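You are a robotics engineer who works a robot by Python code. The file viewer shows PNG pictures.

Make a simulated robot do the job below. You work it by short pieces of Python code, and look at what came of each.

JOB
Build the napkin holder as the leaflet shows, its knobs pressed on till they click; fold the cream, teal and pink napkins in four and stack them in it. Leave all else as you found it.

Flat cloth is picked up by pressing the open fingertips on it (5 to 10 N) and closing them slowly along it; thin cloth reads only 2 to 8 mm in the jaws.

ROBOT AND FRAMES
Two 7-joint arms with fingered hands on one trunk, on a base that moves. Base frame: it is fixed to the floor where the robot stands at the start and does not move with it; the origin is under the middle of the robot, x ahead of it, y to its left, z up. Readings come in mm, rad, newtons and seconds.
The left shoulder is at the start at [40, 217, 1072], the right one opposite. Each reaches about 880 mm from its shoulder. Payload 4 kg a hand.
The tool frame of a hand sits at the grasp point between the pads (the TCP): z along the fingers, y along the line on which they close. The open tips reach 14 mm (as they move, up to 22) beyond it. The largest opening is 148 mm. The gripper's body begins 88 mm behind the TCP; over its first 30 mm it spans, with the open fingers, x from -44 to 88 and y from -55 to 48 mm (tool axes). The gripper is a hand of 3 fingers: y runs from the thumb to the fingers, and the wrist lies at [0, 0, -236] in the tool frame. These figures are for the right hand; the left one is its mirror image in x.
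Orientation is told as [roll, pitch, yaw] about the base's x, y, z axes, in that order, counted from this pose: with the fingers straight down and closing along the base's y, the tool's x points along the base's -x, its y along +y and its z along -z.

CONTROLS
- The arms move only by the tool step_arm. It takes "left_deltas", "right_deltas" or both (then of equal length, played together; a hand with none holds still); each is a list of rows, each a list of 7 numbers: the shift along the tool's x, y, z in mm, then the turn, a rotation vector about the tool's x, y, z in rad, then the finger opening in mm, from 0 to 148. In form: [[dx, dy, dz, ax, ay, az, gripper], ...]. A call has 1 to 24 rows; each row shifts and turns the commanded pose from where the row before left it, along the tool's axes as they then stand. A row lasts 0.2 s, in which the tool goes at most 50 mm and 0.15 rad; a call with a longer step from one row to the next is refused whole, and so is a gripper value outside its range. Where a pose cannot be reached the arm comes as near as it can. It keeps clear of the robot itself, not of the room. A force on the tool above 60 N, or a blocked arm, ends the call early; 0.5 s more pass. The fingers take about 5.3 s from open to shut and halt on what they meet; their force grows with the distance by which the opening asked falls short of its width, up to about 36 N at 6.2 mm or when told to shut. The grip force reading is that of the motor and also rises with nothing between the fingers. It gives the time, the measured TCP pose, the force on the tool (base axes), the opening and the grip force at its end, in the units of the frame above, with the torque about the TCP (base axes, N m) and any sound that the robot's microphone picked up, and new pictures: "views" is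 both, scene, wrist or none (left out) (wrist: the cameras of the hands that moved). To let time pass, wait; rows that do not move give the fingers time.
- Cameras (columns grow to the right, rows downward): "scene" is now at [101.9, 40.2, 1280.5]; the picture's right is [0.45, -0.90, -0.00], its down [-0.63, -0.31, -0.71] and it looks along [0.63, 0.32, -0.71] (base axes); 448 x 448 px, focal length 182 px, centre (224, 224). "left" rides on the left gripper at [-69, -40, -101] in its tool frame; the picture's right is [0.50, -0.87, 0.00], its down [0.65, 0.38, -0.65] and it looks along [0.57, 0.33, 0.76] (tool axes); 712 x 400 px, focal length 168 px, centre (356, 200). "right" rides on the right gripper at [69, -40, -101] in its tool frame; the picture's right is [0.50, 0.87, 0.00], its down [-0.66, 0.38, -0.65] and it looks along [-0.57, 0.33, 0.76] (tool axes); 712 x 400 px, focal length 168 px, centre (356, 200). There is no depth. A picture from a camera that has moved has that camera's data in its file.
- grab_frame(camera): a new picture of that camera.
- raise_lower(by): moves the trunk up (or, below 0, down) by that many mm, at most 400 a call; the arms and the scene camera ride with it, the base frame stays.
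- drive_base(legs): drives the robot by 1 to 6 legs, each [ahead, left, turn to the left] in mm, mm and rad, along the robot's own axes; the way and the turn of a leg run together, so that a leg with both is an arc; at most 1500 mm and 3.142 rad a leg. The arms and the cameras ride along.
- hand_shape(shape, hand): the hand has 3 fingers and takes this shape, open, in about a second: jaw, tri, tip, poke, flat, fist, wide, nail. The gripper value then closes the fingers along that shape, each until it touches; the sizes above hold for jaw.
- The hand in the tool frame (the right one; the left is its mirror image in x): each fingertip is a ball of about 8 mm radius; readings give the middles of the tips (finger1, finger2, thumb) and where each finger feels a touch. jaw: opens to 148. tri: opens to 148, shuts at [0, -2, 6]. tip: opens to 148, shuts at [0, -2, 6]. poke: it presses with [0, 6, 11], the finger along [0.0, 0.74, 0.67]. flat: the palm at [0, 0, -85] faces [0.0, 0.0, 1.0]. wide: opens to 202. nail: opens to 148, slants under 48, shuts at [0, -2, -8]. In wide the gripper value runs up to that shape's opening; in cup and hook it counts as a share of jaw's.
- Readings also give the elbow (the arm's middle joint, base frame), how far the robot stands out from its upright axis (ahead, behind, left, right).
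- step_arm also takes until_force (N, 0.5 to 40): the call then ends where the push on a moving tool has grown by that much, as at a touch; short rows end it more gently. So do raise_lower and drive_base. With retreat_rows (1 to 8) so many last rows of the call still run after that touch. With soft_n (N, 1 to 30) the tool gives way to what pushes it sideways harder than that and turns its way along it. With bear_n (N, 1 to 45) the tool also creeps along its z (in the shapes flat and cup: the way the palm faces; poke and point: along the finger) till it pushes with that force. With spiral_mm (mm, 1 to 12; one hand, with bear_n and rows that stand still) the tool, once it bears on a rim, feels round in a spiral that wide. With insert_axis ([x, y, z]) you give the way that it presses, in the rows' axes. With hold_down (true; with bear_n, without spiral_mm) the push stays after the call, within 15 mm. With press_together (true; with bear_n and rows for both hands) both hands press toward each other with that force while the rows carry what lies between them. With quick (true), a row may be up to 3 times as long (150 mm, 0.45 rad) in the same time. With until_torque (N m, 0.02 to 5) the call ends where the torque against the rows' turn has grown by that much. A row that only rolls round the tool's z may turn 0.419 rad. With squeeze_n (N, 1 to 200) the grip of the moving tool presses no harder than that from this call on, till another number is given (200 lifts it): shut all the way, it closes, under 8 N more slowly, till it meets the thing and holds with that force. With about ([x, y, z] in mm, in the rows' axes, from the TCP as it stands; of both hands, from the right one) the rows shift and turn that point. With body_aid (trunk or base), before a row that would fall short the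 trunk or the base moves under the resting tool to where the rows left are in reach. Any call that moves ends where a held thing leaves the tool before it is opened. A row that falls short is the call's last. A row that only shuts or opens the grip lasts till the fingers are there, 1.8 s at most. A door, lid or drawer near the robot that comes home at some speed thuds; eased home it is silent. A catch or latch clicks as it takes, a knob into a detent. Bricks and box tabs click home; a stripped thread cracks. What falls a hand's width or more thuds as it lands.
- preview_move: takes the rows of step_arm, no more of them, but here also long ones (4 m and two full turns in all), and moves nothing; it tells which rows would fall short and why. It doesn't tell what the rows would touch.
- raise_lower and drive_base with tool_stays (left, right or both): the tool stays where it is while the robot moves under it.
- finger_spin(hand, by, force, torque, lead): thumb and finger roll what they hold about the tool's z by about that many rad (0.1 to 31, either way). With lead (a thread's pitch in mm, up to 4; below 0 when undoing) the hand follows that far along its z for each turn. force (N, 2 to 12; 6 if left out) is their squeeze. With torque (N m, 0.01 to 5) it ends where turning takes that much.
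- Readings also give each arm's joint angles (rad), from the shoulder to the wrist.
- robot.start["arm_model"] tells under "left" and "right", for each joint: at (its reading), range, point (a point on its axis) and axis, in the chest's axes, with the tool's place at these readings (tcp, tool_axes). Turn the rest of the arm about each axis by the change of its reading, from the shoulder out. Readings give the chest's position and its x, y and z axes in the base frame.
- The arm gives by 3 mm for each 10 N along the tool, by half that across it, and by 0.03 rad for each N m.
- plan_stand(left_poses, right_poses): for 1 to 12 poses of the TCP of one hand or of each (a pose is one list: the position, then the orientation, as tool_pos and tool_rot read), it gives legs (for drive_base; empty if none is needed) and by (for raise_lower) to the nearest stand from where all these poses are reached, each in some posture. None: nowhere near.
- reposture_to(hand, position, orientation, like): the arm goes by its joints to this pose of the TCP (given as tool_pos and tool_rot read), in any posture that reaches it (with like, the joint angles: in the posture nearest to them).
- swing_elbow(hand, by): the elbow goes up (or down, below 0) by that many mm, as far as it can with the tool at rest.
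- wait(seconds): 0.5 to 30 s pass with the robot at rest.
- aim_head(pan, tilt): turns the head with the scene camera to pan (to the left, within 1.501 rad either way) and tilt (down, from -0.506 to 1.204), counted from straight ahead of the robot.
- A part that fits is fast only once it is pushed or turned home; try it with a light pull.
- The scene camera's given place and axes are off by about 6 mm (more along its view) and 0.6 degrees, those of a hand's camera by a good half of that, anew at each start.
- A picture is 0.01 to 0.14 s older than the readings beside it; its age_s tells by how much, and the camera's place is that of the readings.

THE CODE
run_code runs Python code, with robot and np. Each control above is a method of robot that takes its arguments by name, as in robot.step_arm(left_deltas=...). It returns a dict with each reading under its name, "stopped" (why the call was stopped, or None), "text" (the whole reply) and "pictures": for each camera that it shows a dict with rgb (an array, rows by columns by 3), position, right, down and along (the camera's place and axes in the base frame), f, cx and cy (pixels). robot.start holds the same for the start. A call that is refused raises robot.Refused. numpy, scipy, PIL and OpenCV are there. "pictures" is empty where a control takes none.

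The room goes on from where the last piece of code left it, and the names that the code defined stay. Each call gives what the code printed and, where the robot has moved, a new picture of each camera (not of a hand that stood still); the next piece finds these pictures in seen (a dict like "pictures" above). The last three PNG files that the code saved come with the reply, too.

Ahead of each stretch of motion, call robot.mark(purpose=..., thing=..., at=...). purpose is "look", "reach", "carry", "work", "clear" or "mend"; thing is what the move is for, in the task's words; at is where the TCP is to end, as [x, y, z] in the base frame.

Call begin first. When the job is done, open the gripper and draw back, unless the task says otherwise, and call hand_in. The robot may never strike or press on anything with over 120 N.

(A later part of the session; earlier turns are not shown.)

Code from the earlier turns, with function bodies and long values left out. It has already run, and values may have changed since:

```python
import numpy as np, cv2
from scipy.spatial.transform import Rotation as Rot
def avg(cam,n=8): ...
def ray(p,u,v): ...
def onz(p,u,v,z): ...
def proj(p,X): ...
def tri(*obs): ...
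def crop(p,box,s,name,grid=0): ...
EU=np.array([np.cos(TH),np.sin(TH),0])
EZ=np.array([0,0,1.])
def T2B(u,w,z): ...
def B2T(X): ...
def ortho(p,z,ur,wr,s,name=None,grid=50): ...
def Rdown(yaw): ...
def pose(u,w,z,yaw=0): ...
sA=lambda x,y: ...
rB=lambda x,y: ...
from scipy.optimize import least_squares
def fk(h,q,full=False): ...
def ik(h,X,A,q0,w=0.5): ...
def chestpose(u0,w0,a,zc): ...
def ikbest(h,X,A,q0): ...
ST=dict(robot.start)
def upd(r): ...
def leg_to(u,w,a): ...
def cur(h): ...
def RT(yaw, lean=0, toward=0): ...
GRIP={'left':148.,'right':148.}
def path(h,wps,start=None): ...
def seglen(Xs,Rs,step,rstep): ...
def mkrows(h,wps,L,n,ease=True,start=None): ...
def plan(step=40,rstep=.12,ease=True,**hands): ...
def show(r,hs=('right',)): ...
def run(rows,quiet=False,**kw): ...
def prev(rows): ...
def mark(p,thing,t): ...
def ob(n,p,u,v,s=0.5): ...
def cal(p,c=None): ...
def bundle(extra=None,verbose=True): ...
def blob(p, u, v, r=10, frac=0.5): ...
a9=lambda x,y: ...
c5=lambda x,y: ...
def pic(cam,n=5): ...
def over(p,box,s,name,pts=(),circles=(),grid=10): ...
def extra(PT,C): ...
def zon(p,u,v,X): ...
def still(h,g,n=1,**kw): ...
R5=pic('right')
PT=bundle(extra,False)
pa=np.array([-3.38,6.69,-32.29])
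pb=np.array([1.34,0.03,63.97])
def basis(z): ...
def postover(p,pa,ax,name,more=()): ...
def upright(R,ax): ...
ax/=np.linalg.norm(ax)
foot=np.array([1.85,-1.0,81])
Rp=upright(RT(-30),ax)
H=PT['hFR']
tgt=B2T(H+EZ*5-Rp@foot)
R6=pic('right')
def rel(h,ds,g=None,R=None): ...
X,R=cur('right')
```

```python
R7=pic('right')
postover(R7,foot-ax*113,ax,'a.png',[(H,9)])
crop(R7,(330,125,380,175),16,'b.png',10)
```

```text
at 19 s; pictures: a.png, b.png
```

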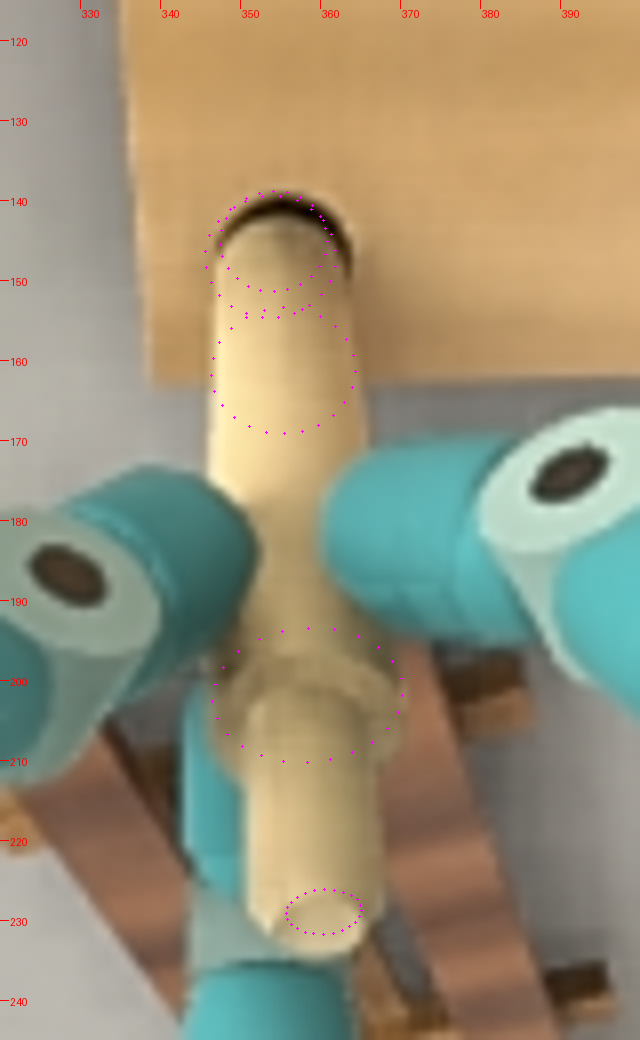

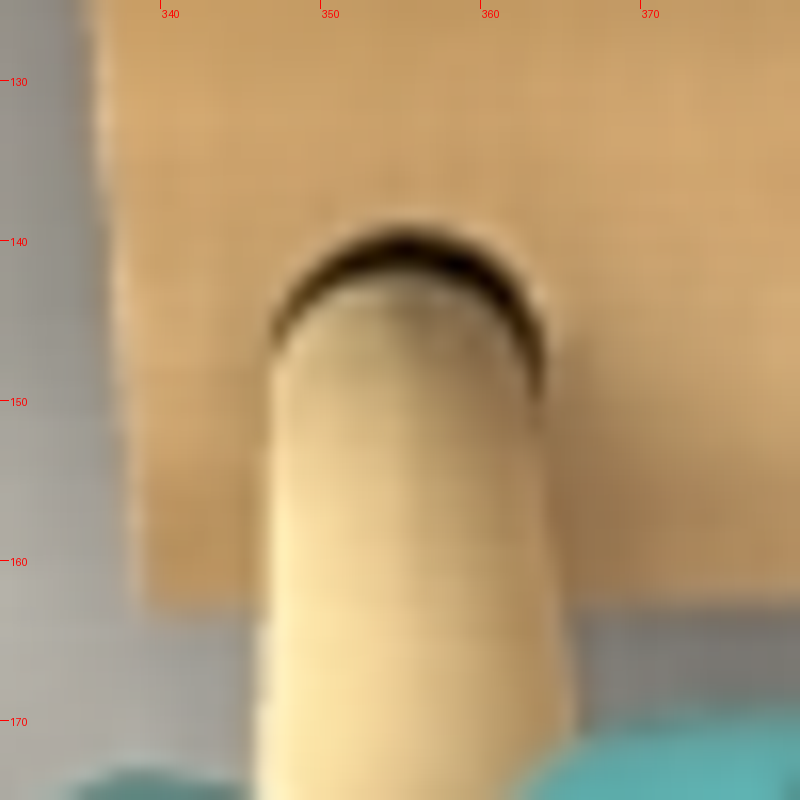

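```python
r=run(rel('right',[(-1.5,0.5,0.3)]),quiet=True)
r=still('right',0,4,bear_n=20,spiral_mm=4,insert_axis=[float(a) for a in ax],views='wrist')
X,R=cur('right');print('foot',B2T(X+R@foot))
R7=pic('right')
postover(R7,foot-ax*113,ax,'a.png',[(H,9)])
```

```text
right T [ 673.98 -247.64  847.2 ] rpy [  3.09  -0.92 -29.87] F [-1.    0.21  6.3 ] M [0.1, 0.1, -0.02] gap 13.8 gf 36.4 q [1.861, 1.883, -1.689, 1.536, -2.33, 2.063, 1.611]
t 28.8 stopped stopped in row 4 (right hand): it sank and bears again, or is held from two sides; the commanded pose is now the measured one ['left_mean force: [0.99, -0.27, 1.0]', 'right_mean force: [0.09, -0.33, 3.93]', 'right_touch: [[9.0, 5.9, 4.3], [-8.7, 6.4, 4.5], [0.1, -5.6, 3.8]]', "right joints allow a turn about the tool's z of: [1.745, -4.712]", 'the right tool went since the first touch: [-1.9, 2.2, -21.8]', 'stopped in row 4 (right hand): it sank and bears again, or is held from two sides; the commanded pose is now the measured one']
foot [ 675.18 -244.44  766.24]
at 29 s; pictures: scene, right, a.png
```

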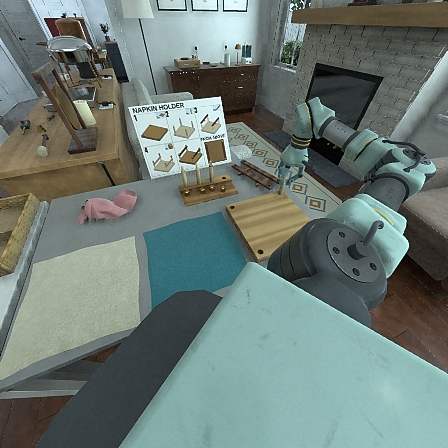

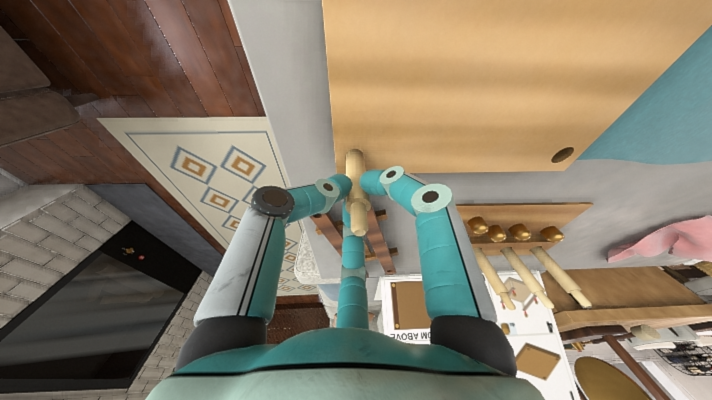

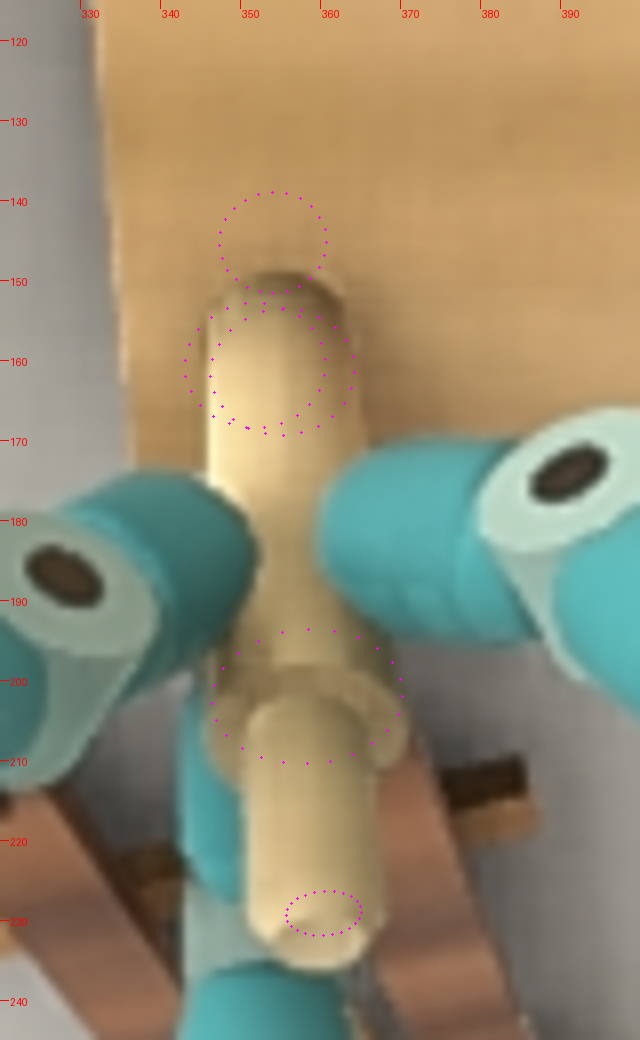

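```python
r=run(rel('right',[(0,0,-2)]*8),until_force=30)
Ra=pic('right',3)
r=run(rel('right',[(0,0,1.5)]*3),views='wrist')
Rb=pic('right',3)
crop(Ra,(320,115,400,245),6,'a.png',10);crop(Rb,(320,115,400,245),6,'b.png',10)
```

```text
right T [ 674.7  -246.75  846.6 ] rpy [  3.38  -0.97 -29.7 ] F [-1.38 -0.17  7.1 ] M [0.03, 0.05, 0.0] gap 15.4 gf 36.6 q [1.85, 1.881, -1.688, 1.531, -2.313, 2.042, 1.616]
t 31.2 stopped stopped in row 8 (right hand): the force on the tool changed by as much as was asked; the commanded pose now lies on the row's line, as far along as the tool got ['right_touch: [[9.3, 5.7, 4.2], [-8.3, 6.1, 3.0], [0.6, -5.2, 3.7]]', "right joints allow a turn about the tool's z of: [1.745, -4.712]", "stopped in row 8 (right hand): the force on the tool changed by as much as was asked; the commanded pose now lies on the row's line, as far along as the tool got"]
right T [ 673.44 -248.38  847.1 ] rpy [  3.09  -0.92 -29.82] F [ 0.25  0.33 -0.4 ] M [0.1, 0.1, 0.0] gap 15.4 gf 35.6 q [1.841, 1.885, -1.677, 1.538, -2.32, 2.053, 1.614]
t 32.2 stopped None ['right_touch: [[8.1, 5.8, 4.1], [-9.1, 6.4, 4.0], [0.1, -5.0, 4.5]]', "right joints allow a turn about the tool's z of: [1.745, -4.712]"]
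at 32 s; pictures: scene, a.png, b.png
```

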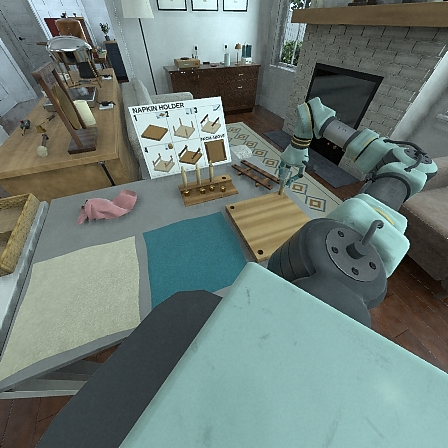

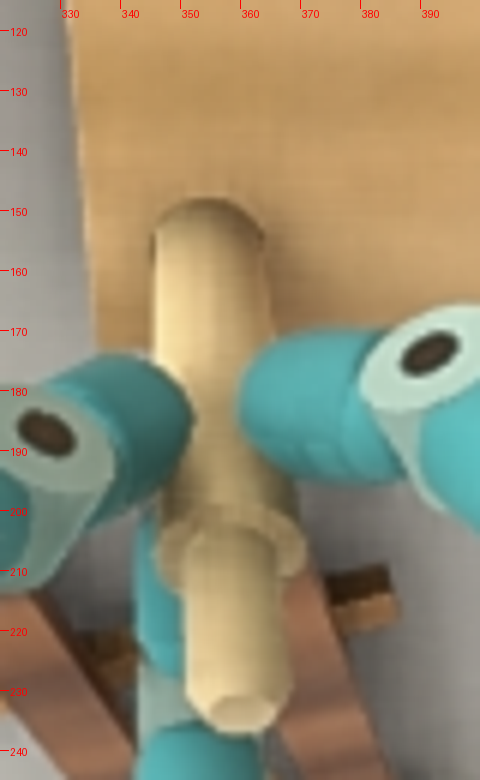

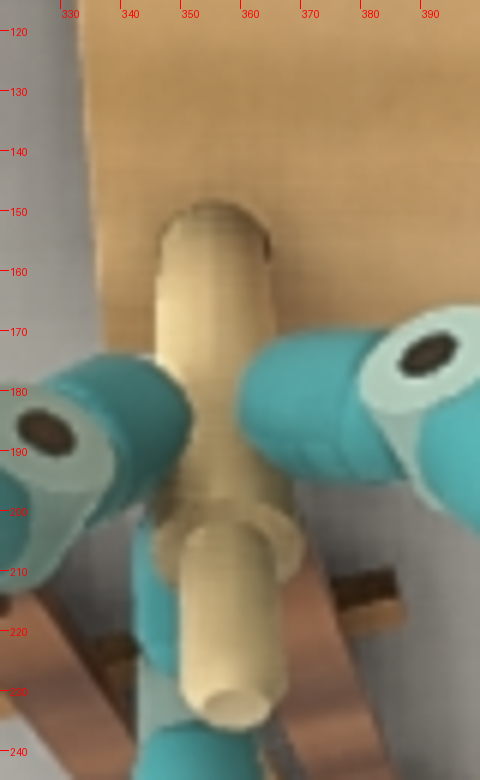

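```python
r=run(rel('right',[(0,0,1.2)]*3+[(0,0,0)]*3),views='wrist')
Rb=pic('right',3)
crop(Rb,(320,115,400,245),6,'b.png',10)
```

```text
right T [ 673.93 -248.27  850.9 ] rpy [  2.92  -0.92 -29.82] F [-0.21 -0.24 -1.5 ] M [0.05, 0.05, -0.01] gap 15.4 gf 36.2 q [1.831, 1.881, -1.662, 1.536, -2.327, 2.065, 1.609]
t 33.4 stopped None ['left_mean force: [1.08, -0.02, 1.59]', 'right_mean force: [-0.07, -0.46, -0.88]', 'right_touch: [[8.8, 6.7, 3.6], [-9.2, 6.1, 3.3], [0.1, -5.3, 4.1]]', "right joints allow a turn about the tool's z of: [1.745, -4.712]"]
at 33 s; pictures: scene, right, b.png
```

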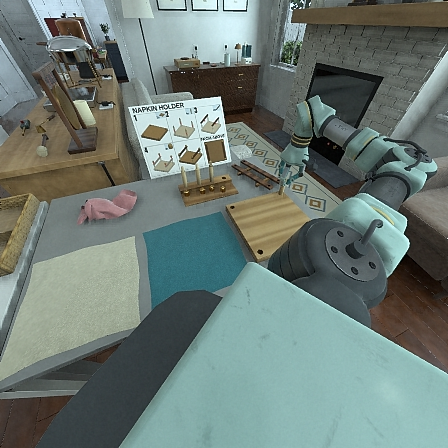

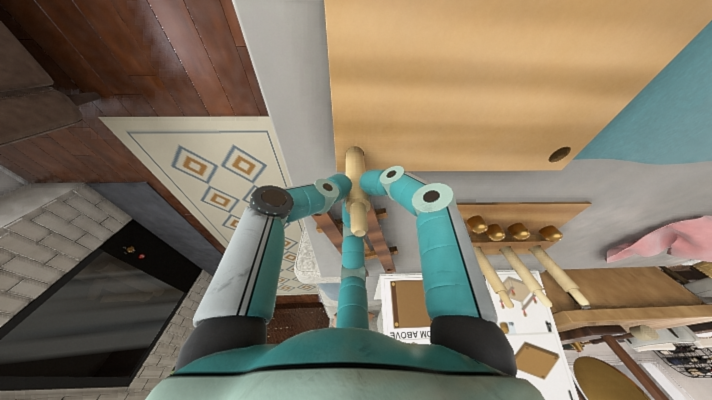

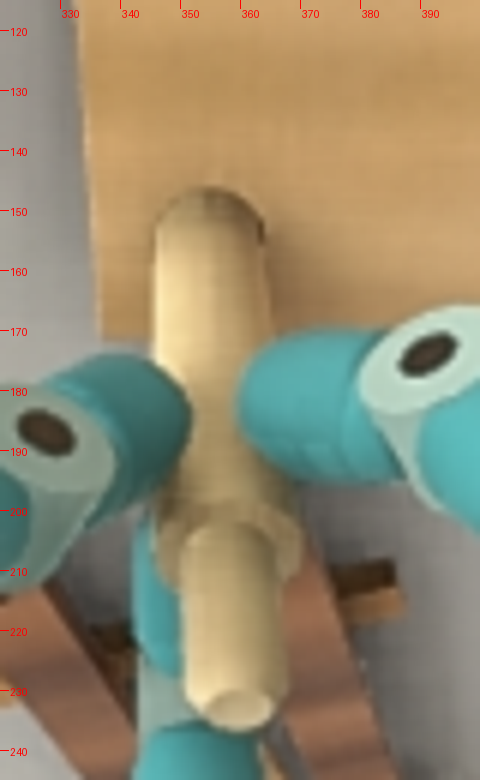

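```python
crop(R5,(335,115,365,142),24,'a.png',5)
far=H+EU*9.2
print([ (v,round(zon(R5,349,v,far),1)) for v in (136.4,131,130.3,129.5)])
```

```text
[(136.4, np.float64(791.1)), (131, np.float64(771.7)), (130.3, np.float64(769.0)), (129.5, np.float64(765.9))]
at 33 s; pictures: a.png
```

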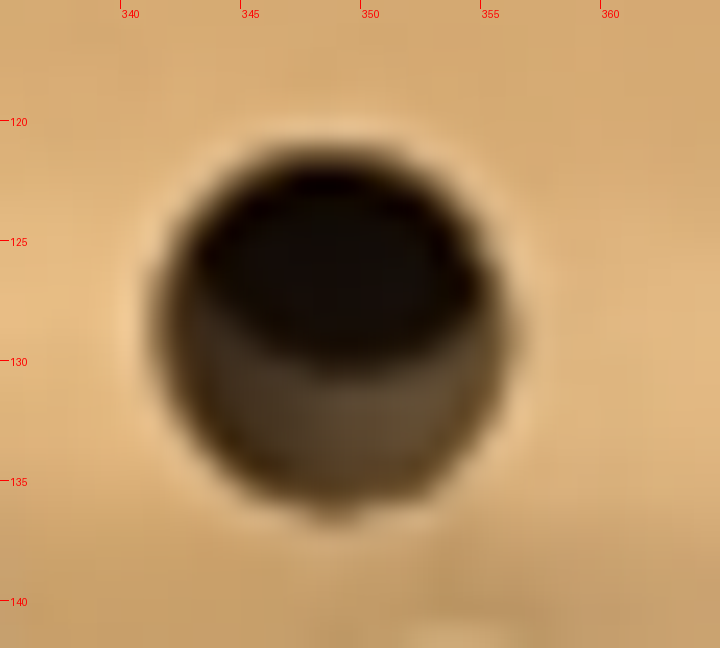

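```python
r=run(rel('right',[(0,0,-2)]*5),until_force=10)
mark('clear','post',(675,-247,905))
r=still('right',40,1,quiet=True)
X,R=cur('right');t=B2T(X)
GO=np.array([-1.8,-3.3,0]) # TCP offset from a gripped cylinder's axis at yaw -30
r=run(plan(right=[((t[0],t[1],905),RT(-30),40)],step=30),quiet=True)
R8=pic('right')
mark('reach','post',(881,-17,850))
p=B2T(PT['p3'])+GO
r=run(plan(right=[((760,-160,915),RT(-30),42),((p[0],p[1],903),RT(-30),42)]))
R9=pic('right')
over(R8,(300,90,600,250),4,'a.png',circles=[(PT['hFR'],9),(PT['hFL'],9)])
over(R9,(290,110,460,250),7,'b.png',circles=[(PT[n],3) for n in('p1','p2','p3')])
```

```text
right T [ 673.47 -248.07  847.  ] rpy [  2.98  -0.97 -29.7 ] F [-0.66 -0.26  2.  ] M [0.06, -0.09, 0.0] gap 15.4 gf 35.6 q [1.831, 1.885, -1.674, 1.539, -2.314, 2.044, 1.621]
t 35.1 stopped stopped in row 5 (right hand): the force on the tool changed by as much as was asked; the commanded pose now lies on the row's line, as far along as the tool got ['right_touch: [[9.0, 6.0, 4.3], [-8.5, 6.3, 4.3], [-0.1, -5.7, 4.4]]', "right joints allow a turn about the tool's z of: [1.745, -4.712]", "stopped in row 5 (right hand): the force on the tool changed by as much as was asked; the commanded pose now lies on the row's line, as far along as the tool got"]
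right T [881.25 -17.2  902.7 ] rpy [  0.11   0.   -29.7 ] F [-0.33 -0.51  0.5 ] M [0.12, -0.01, 0.0] gap 41.9 gf 0.1 q [1.637, 1.002, -1.384, 0.75, -2.494, 2.189, 1.618]
t 39.4 stopped None ["right joints allow a turn about the tool's z of: [1.396, -4.712]"]
at 39 s; pictures: scene, right, a.png, b.png
```

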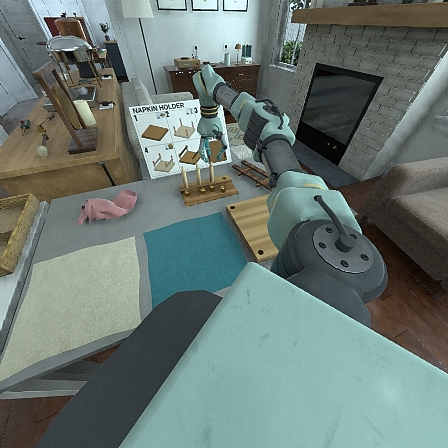

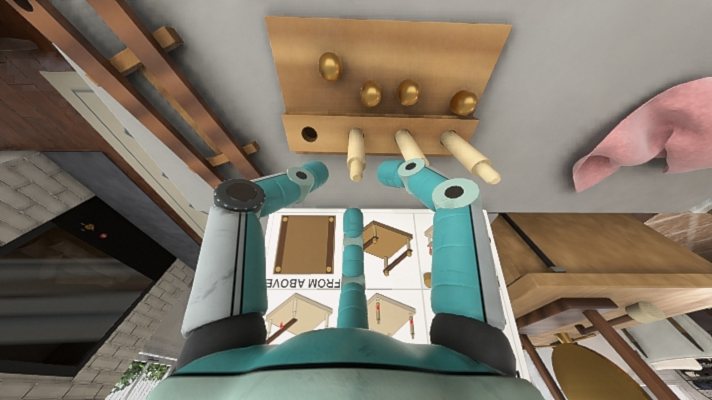

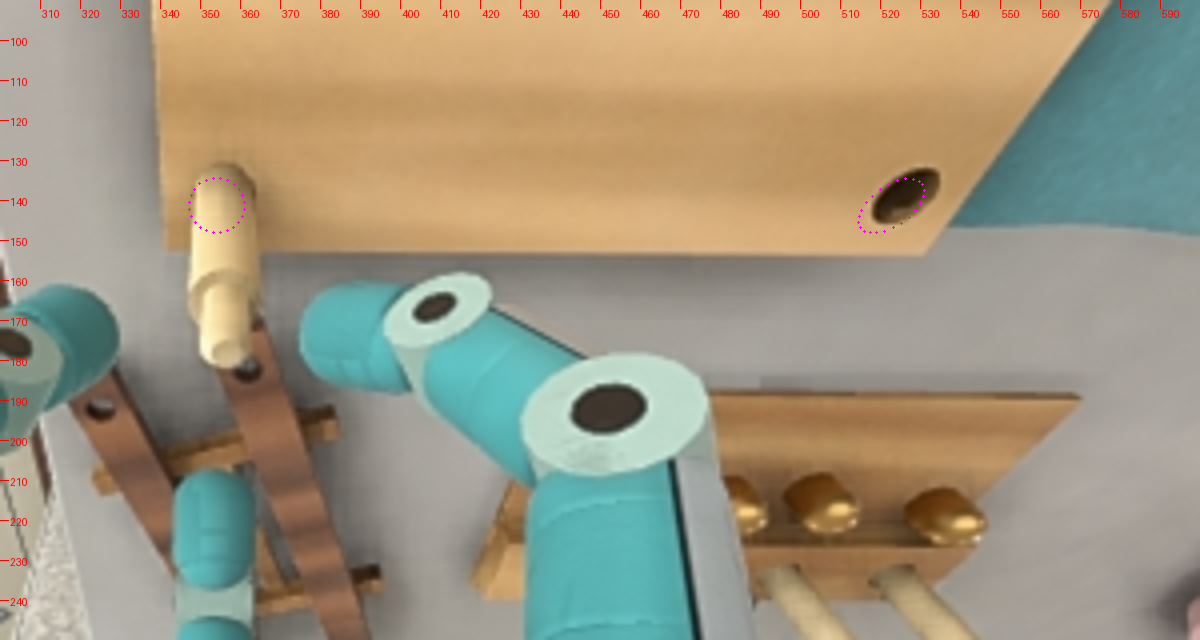

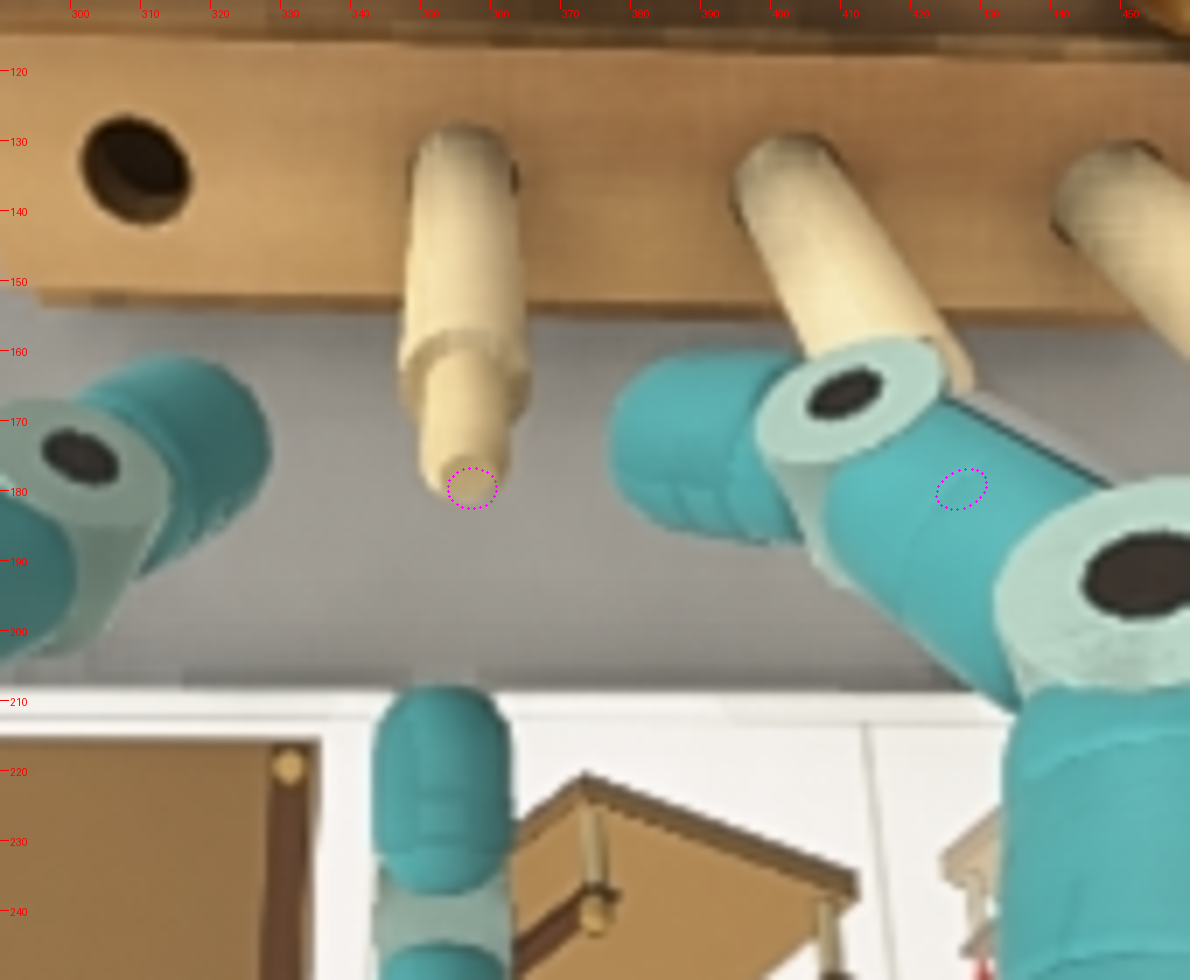

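```python
q=cal(R9)
ZR=785.3;ZB=791.6
base=B2T(onz(q,356.3,135.2,ZR));top=B2T(onz(q,356.8,178.3,882));print(base,top,B2T(onz(q,*blob(R9,309,134,12),ZR)))
p=base+GO
r=run(plan(right=[((p[0],p[1],880),RT(-30),42),((p[0],p[1],850),RT(-30),34)],step=22),quiet=True)
r=still('right',0,1)
R10=pic('right');print(ST['right_fingertips'])
over(R10,(300,120,420,250),8,'a.png',circles=[(T2B(base[0],base[1],882),3),(T2B(base[0],base[1],858),8.8),(T2B(*base),9.5)])
```

```text
[880.64 -14.53 785.3 ] [882.14 -14.52 882.  ] [879.62 -74.52 785.3 ]
right T [879.38 -17.48 849.9 ] rpy [ -0.29   0.   -30.22] F [0.24 0.55 0.3 ] M [0.06, 0.01, 0.01] gap 10.6 gf 35.8 q [1.491, 1.023, -1.311, 0.803, -2.436, 2.068, 1.723]
t 42.5 stopped None ['left_mean force: [1.44, 0.17, 0.46]', 'right_mean force: [-0.5, -0.02, 0.16]', 'right_touch: [[7.9, 5.5, 5.3], [-10.0, 6.6, 4.0], [0.3, -5.2, 3.9]]', "right joints allow a turn about the tool's z of: [1.396, -4.712]"]
[[11.8, 6.0, 6.4], [-13.3, 6.7, 6.6], [0.5, -8.8, 4.7]]
at 42 s; pictures: scene, right, a.png
```

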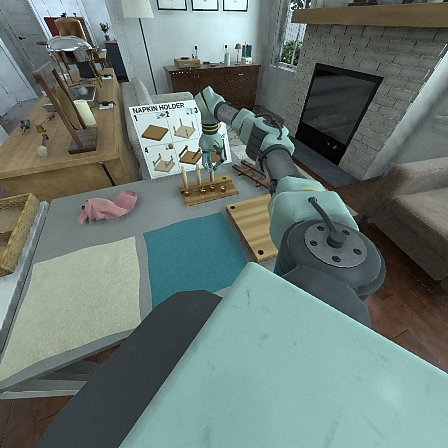

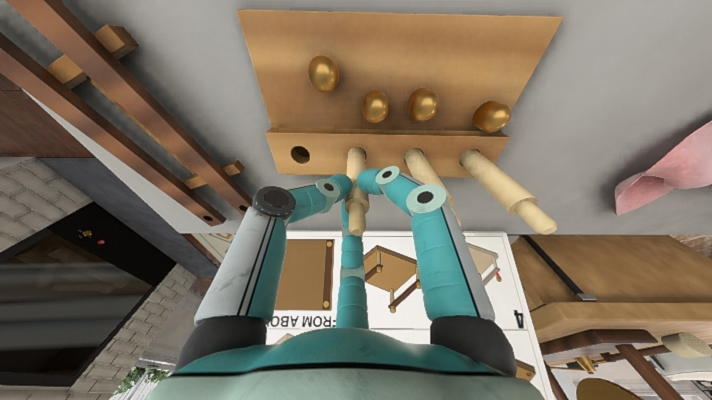

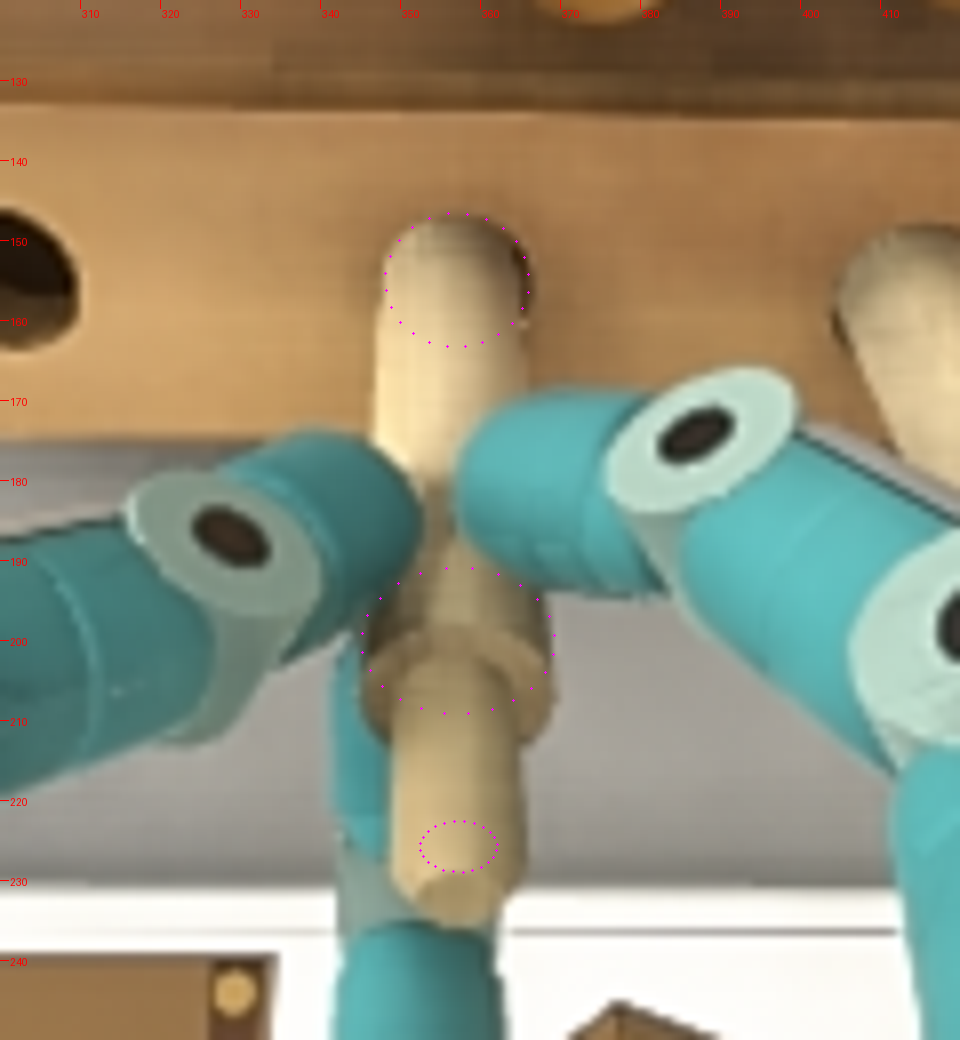

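```python
over(R10,(400,130,580,250),7,'a.png',circles=[(PT[n],3) for n in('p1','p2')])
def fitpost(p,top,sh,base,ZR,Lp=None):
    q=cal(p);b=onz(q,*base,ZR)
    def f(x):
        T=x[:3];a=(b-T)/np.linalg.norm(b-T)
        return np.r_[proj(q,T)-top,proj(q,T+a*Lp)-sh]
    r=least_squares(f,b+[0,0,96]);return B2T(r.x),B2T(b),r.fun
for Lp in (20,22,24): print(Lp,fitpost(R9,(356.8,178.3),(356.3,164.3),(356.3,135.2),ZR,Lp),fitpost(R10,(357.2,232.3),(357.2,206.3),(356.8,155),ZR,Lp))
q=cal(R9)
for z in (858,860,862): print(z,proj(q,T2B(881.8,-14.5,z)))
```

```text
20 (array([902.47, -14.38, 851.56]), array([880.64, -14.53, 785.3 ]), array([-0.16,  0.  ,  0.23, -0.  ])) (array([852.38, -14.6 , 909.24]), array([880.25, -14.9 , 785.3 ]), array([ 0.06, -0.  , -0.09,  0.  ]))
22 (array([891.49, -14.53, 868.  ]), array([880.64, -14.53, 785.3 ]), array([-0.16,  0.  ,  0.23, -0.  ])) (array([868.83, -14.6 , 896.27]), array([880.25, -14.9 , 785.3 ]), array([ 0.06, -0.  , -0.09,  0.  ]))
24 (array([878.29, -14.71, 887.76]), array([880.64, -14.53, 785.3 ]), array([-0.16,  0.  ,  0.23, -0.  ])) (array([915.76, -14.58, 859.28]), array([880.25, -14.9 , 785.3 ]), array([ 0.06, -0.  , -0.09,  0.  ]))
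858 [356.66 164.06]
860 [356.67 165.1 ]
862 [356.68 166.16]
at 42 s; pictures: a.png
```

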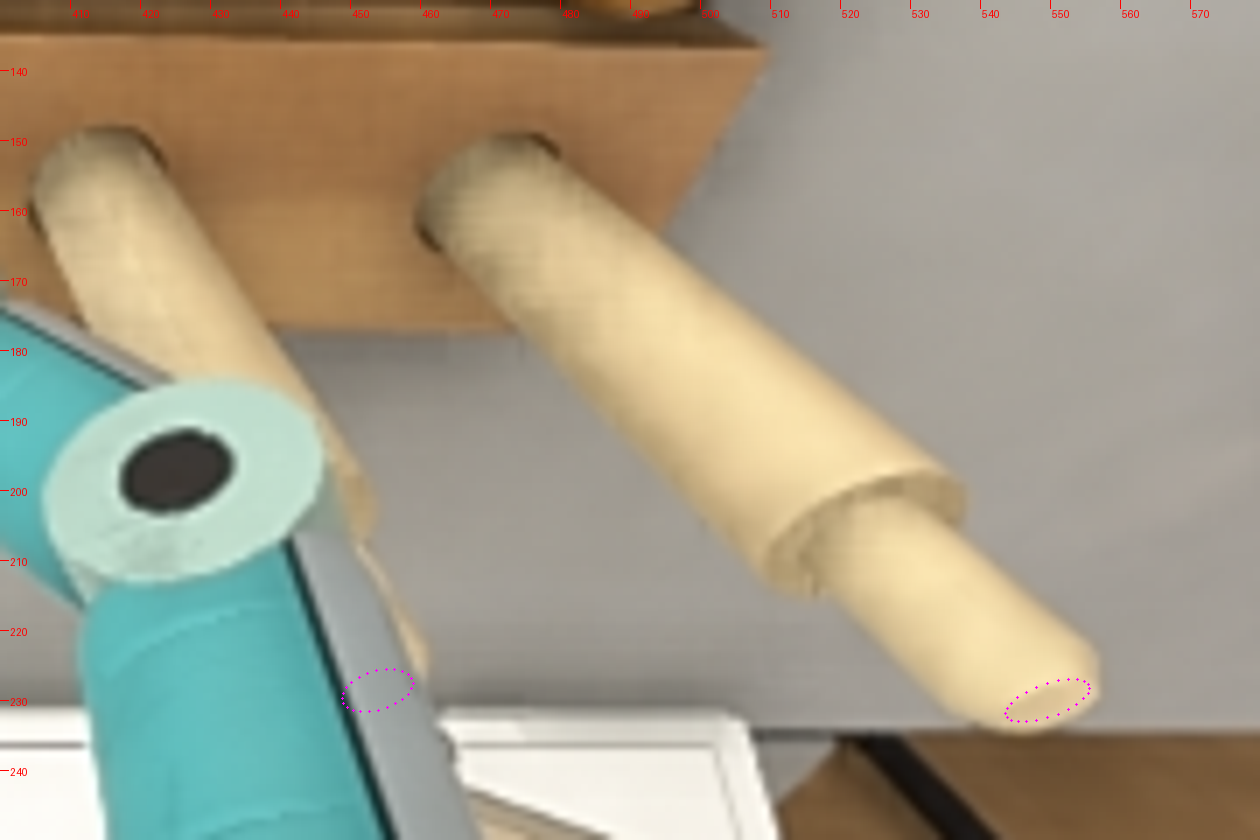

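```python
X,R=R10['tool']
ax=R.T@T2B(-np.sin(np.radians(2.2)),-0.005,-1);ax/=np.linalg.norm(ax);foot=R.T@(T2B(879.0,-15.2,770)-X);print(ax,foot)
H=onz(cal(R8),*blob(R8,526,139,14),ZB);print(B2T(H))
Rp=upright(RT(-30),ax);tgt=B2T(H+EZ*6-Rp@foot);t=B2T(X)
mark('carry','post',(tgt[0],tgt[1],850))
r=run(plan(right=[((t[0],t[1],872),None),((t[0]-8,t[1],895),None),((740,-28,903),Rp),((tgt[0]+2,tgt[1],895),Rp),(tuple(tgt),Rp)],step=30))
R11=pic('right');X,R=R11['tool'];print('foot',B2T(X+R@foot),'axis',B2T(R@ax)*57.3)
def footover(p,H,name='a.png'):
    X,R=p['tool'];B=R@basis(ax)
    over(p,(330,125,380,175),16,name,circles=[(X+R@(foot-ax*l),rr,B) for l,rr in[(3,8.7)]]+[(H,9.2)])
footover(R11,H);postover(R11,foot-ax*112,ax,'b.png')
```

```text
[ 0.03 -0.02  1.  ] [ 1.48  2.18 79.89]
[677.87 -25.61 791.6 ]
right T [674.08 -28.34 877.2 ] rpy [  0.92  -1.72 -29.7 ] F [-0.09  0.04  0.  ] M [0.02, -0.01, 0.01] gap 10.9 gf 36.4 q [1.391, 1.583, -1.253, 1.979, -2.241, 2.065, 2.349]
t 44.8 stopped None ['right_touch: [[7.1, 6.0, 5.8], [-10.3, 6.6, 5.5], [-0.9, -3.3, 3.9]]', "right joints allow a turn about the tool's z of: [0.524, -5.236]"]
foot [676.59 -25.79 797.35] axis [ -0.11  -0.11 -57.3 ]
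at 45 s; pictures: scene, right, a.png, b.png
```

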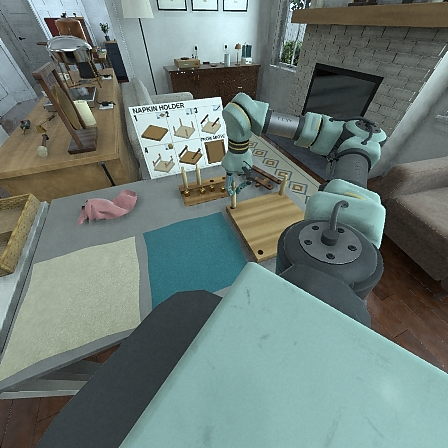

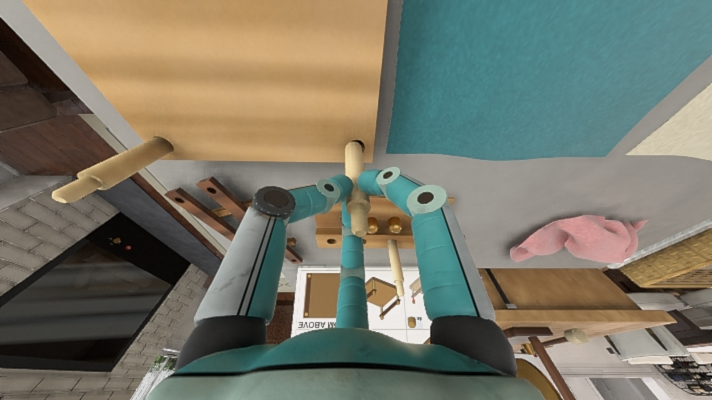

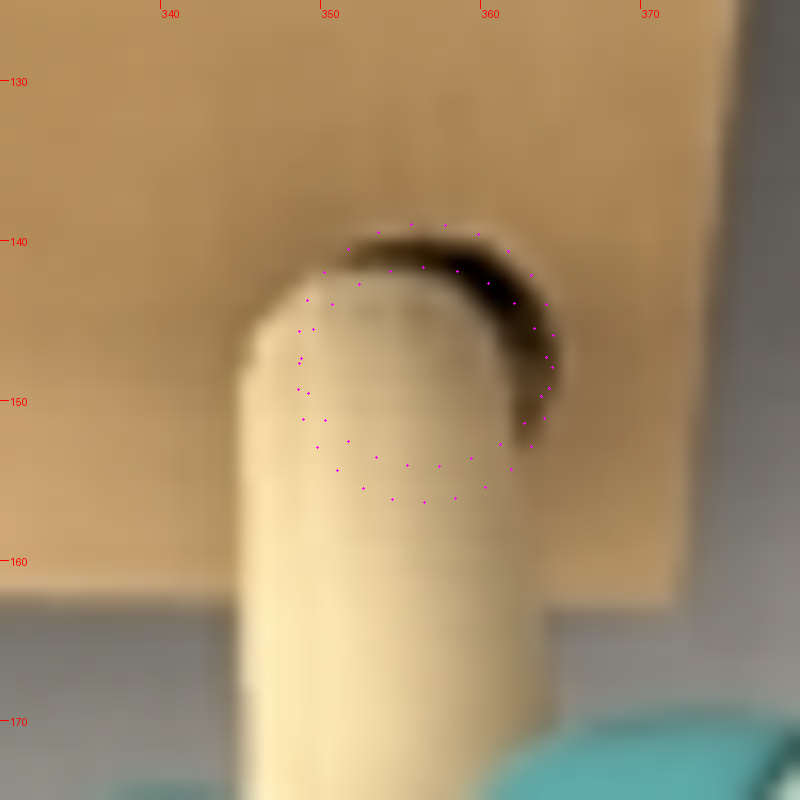

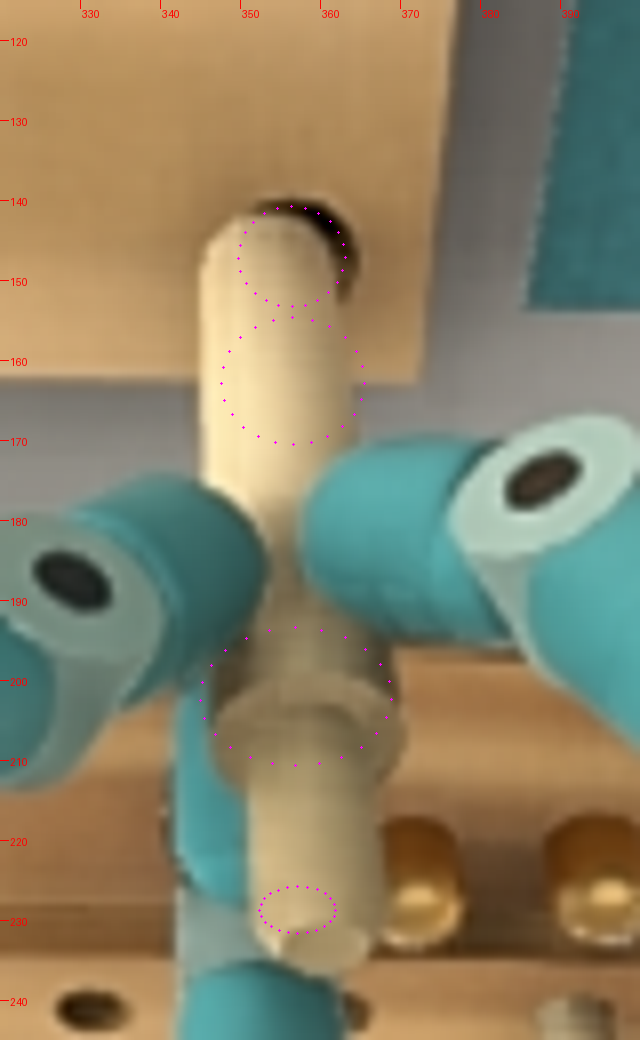

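```python
def ontool(p,u,v,zt):
    X,R=p['tool'];o,d=ray(cal(p),u,v);o=R.T@(o-X);d=R.T@d;return o+d*(zt-o[2])/d[2]
f3=ontool(R11,353.0,149.0,77);tp=ontool(R11,360,233.3,-34);print(f3,tp)
ax=(f3-tp)/np.linalg.norm(f3-tp);print(ax)
ax=ax-0.025*np.array([0.866,-0.5,0]);ax/=np.linalg.norm(ax);foot=f3+3*ax;print(ax)
H=onz(cal(R11),356.8,147.9,ZB);print(B2T(H))
Rp=upright(RT(-30),ax);tgt=B2T(H+EZ*2-Rp@foot);print(tgt)
r=run(plan(right=[(tuple(tgt),Rp)],step=5,rstep=.02))
R12=pic('right');X,R=R12['tool'];print('foot',B2T(X+R@foot),'axis',B2T(R@ax)*57.3)
footover(R12,H)
```

```text
[-0.28 -1.28 77.  ] [ -2.83   6.78 -34.  ]
[ 0.02 -0.07  1.  ]
[ 0.   -0.06  1.  ]
[679.17 -25.42 791.6 ]
[677.17 -28.12 873.54]
right T [678.14 -28.79 873.8 ] rpy [  3.78  -0.17 -30.28] F [-0.32 -0.73 -0.3 ] M [0.13, -0.01, 0.0] gap 10.9 gf 36.2 q [1.382, 1.606, -1.262, 1.953, -2.162, 1.97, 2.365]
t 45.8 stopped None ['right_touch: [[7.3, 6.6, 6.7], [-11.2, 6.0, 5.4], [-1.4, -4.2, 4.1]]', "right joints allow a turn about the tool's z of: [0.524, -5.236]"]
foot [680.51 -25.75 793.88] axis [  0.26   0.25 -57.3 ]
at 46 s; pictures: scene, right, a.png
```

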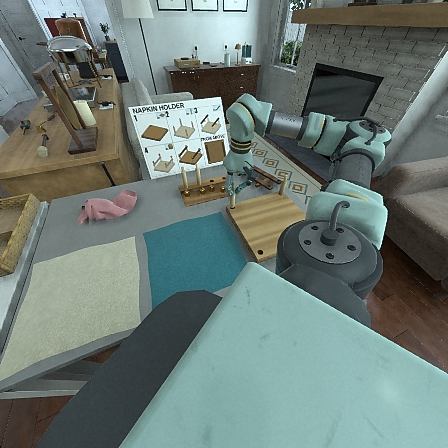

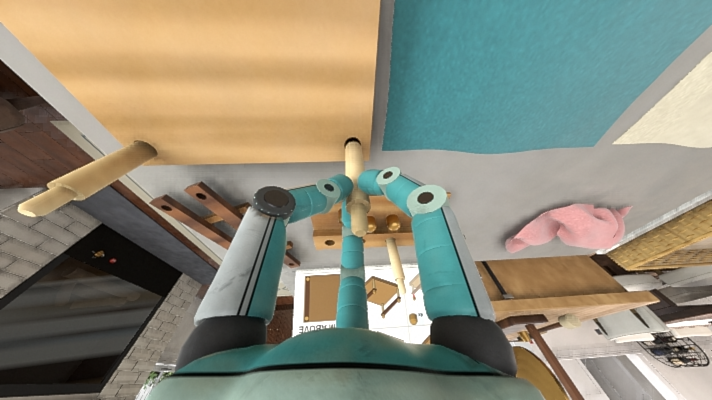

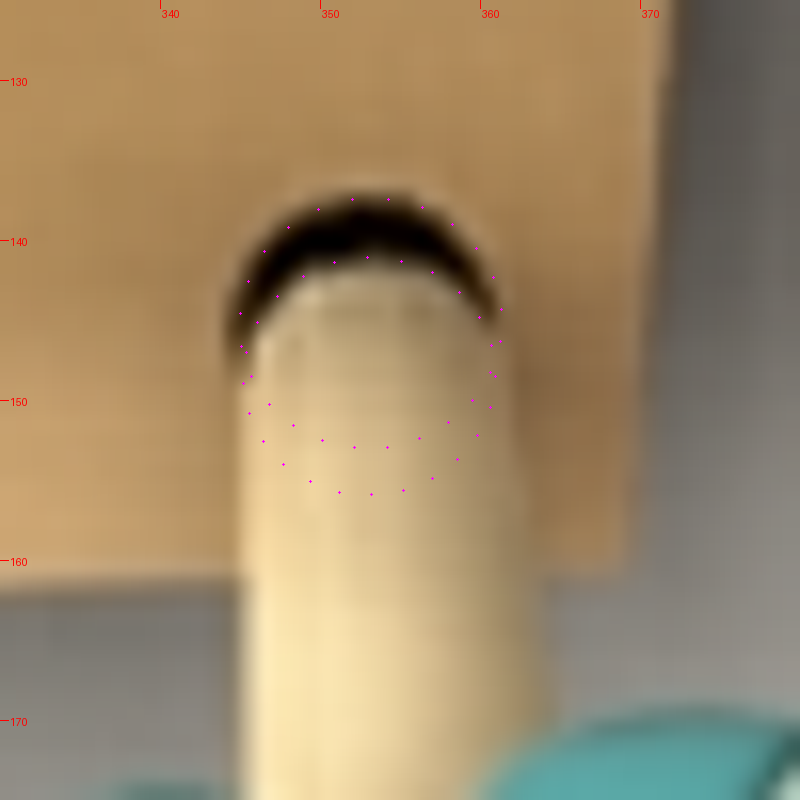

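```python
mark('work','post',(676.5,-29,847))
r=run(rel('right',[(-1.7,-.3,-1.5)]+[(0,0,-4)]*8),until_force=8,views='wrist')
R13=pic('right');X,R=R13['tool'];print('foot',B2T(X+R@foot))
footover(R13,H)
```

```text
right T [676.03 -28.64 848.2 ] rpy [  3.78  -0.17 -30.28] F [-0.26 -0.1   1.6 ] M [-0.01, 0.02, 0.0] gap 10.9 gf 35.9 q [1.333, 1.616, -1.302, 1.967, -2.131, 1.848, 2.428]
t 48.3 stopped stopped in row 9 (right hand): the force on the tool changed by as much as was asked; the commanded pose now lies on the row's line, as far along as the tool got ['right_touch: [[7.5, 5.6, 5.6], [-9.7, 7.0, 5.6], [-0.6, -4.6, 3.7]]', "right joints allow a turn about the tool's z of: [0.524, -5.411]", "stopped in row 9 (right hand): the force on the tool changed by as much as was asked; the commanded pose now lies on the row's line, as far along as the tool got"]
foot [678.4  -25.6  768.28]
at 48 s; pictures: scene, right, a.png
```

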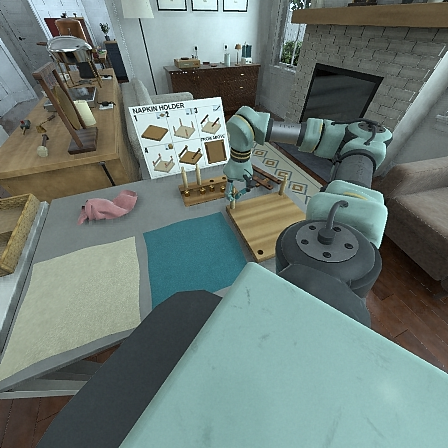

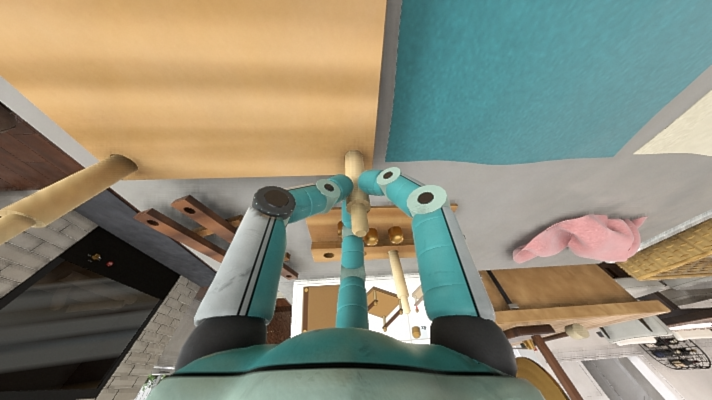

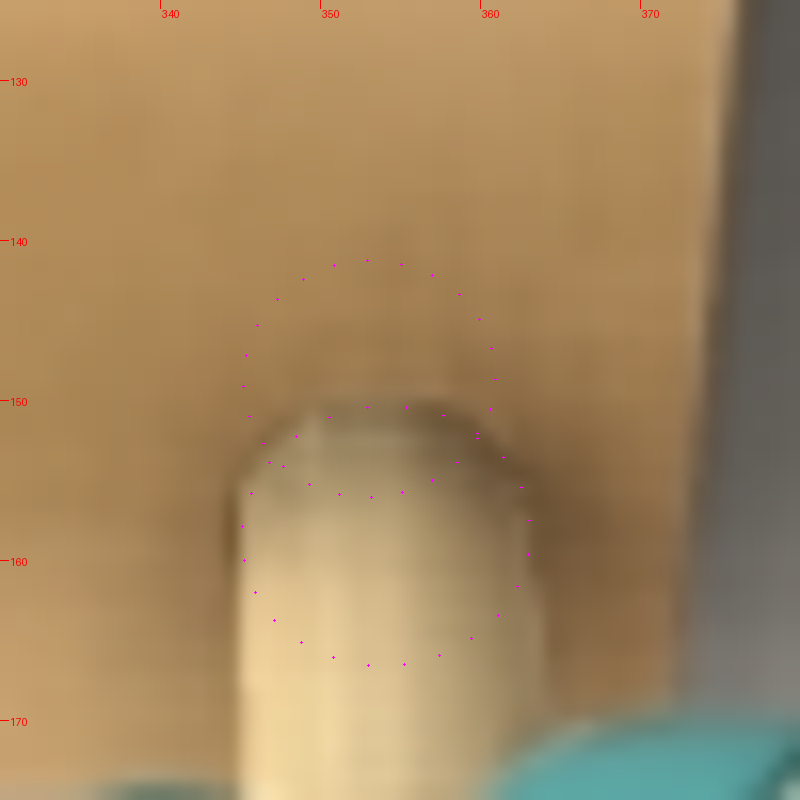

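```python
mark('clear','post',(676,-28,903))
r=still('right',40,1,quiet=True)
t=B2T(cur('right')[0])
mark('reach','post',(880,42,850))
r=run(plan(right=[((t[0],t[1],880),RT(-30),40),((t[0]+10,t[1]+3,908),RT(-30),40),((850,34,914),RT(-30),42),((880,42.5,903),RT(-30),42)],step=36))
R14=pic('right')
over(R14,(290,110,460,250),7,'b.png',circles=[(PT[n],3) for n in('p1','p2')]+[(T2B(881.6,45.5,ZR),9.5)])
```

```text
right T [879.1  41.8 903.5] rpy [  0.11   0.11 -30.22] F [-0.29  0.34  0.  ] M [-0.05, -0.07, 0.0] gap 41.0 gf 0.1 q [1.621, 0.934, -1.365, 0.817, -2.496, 2.206, 1.749]
t 51.8 stopped None ["right joints allow a turn about the tool's z of: [1.396, -4.887]"]
at 52 s; pictures: scene, right, b.png
```

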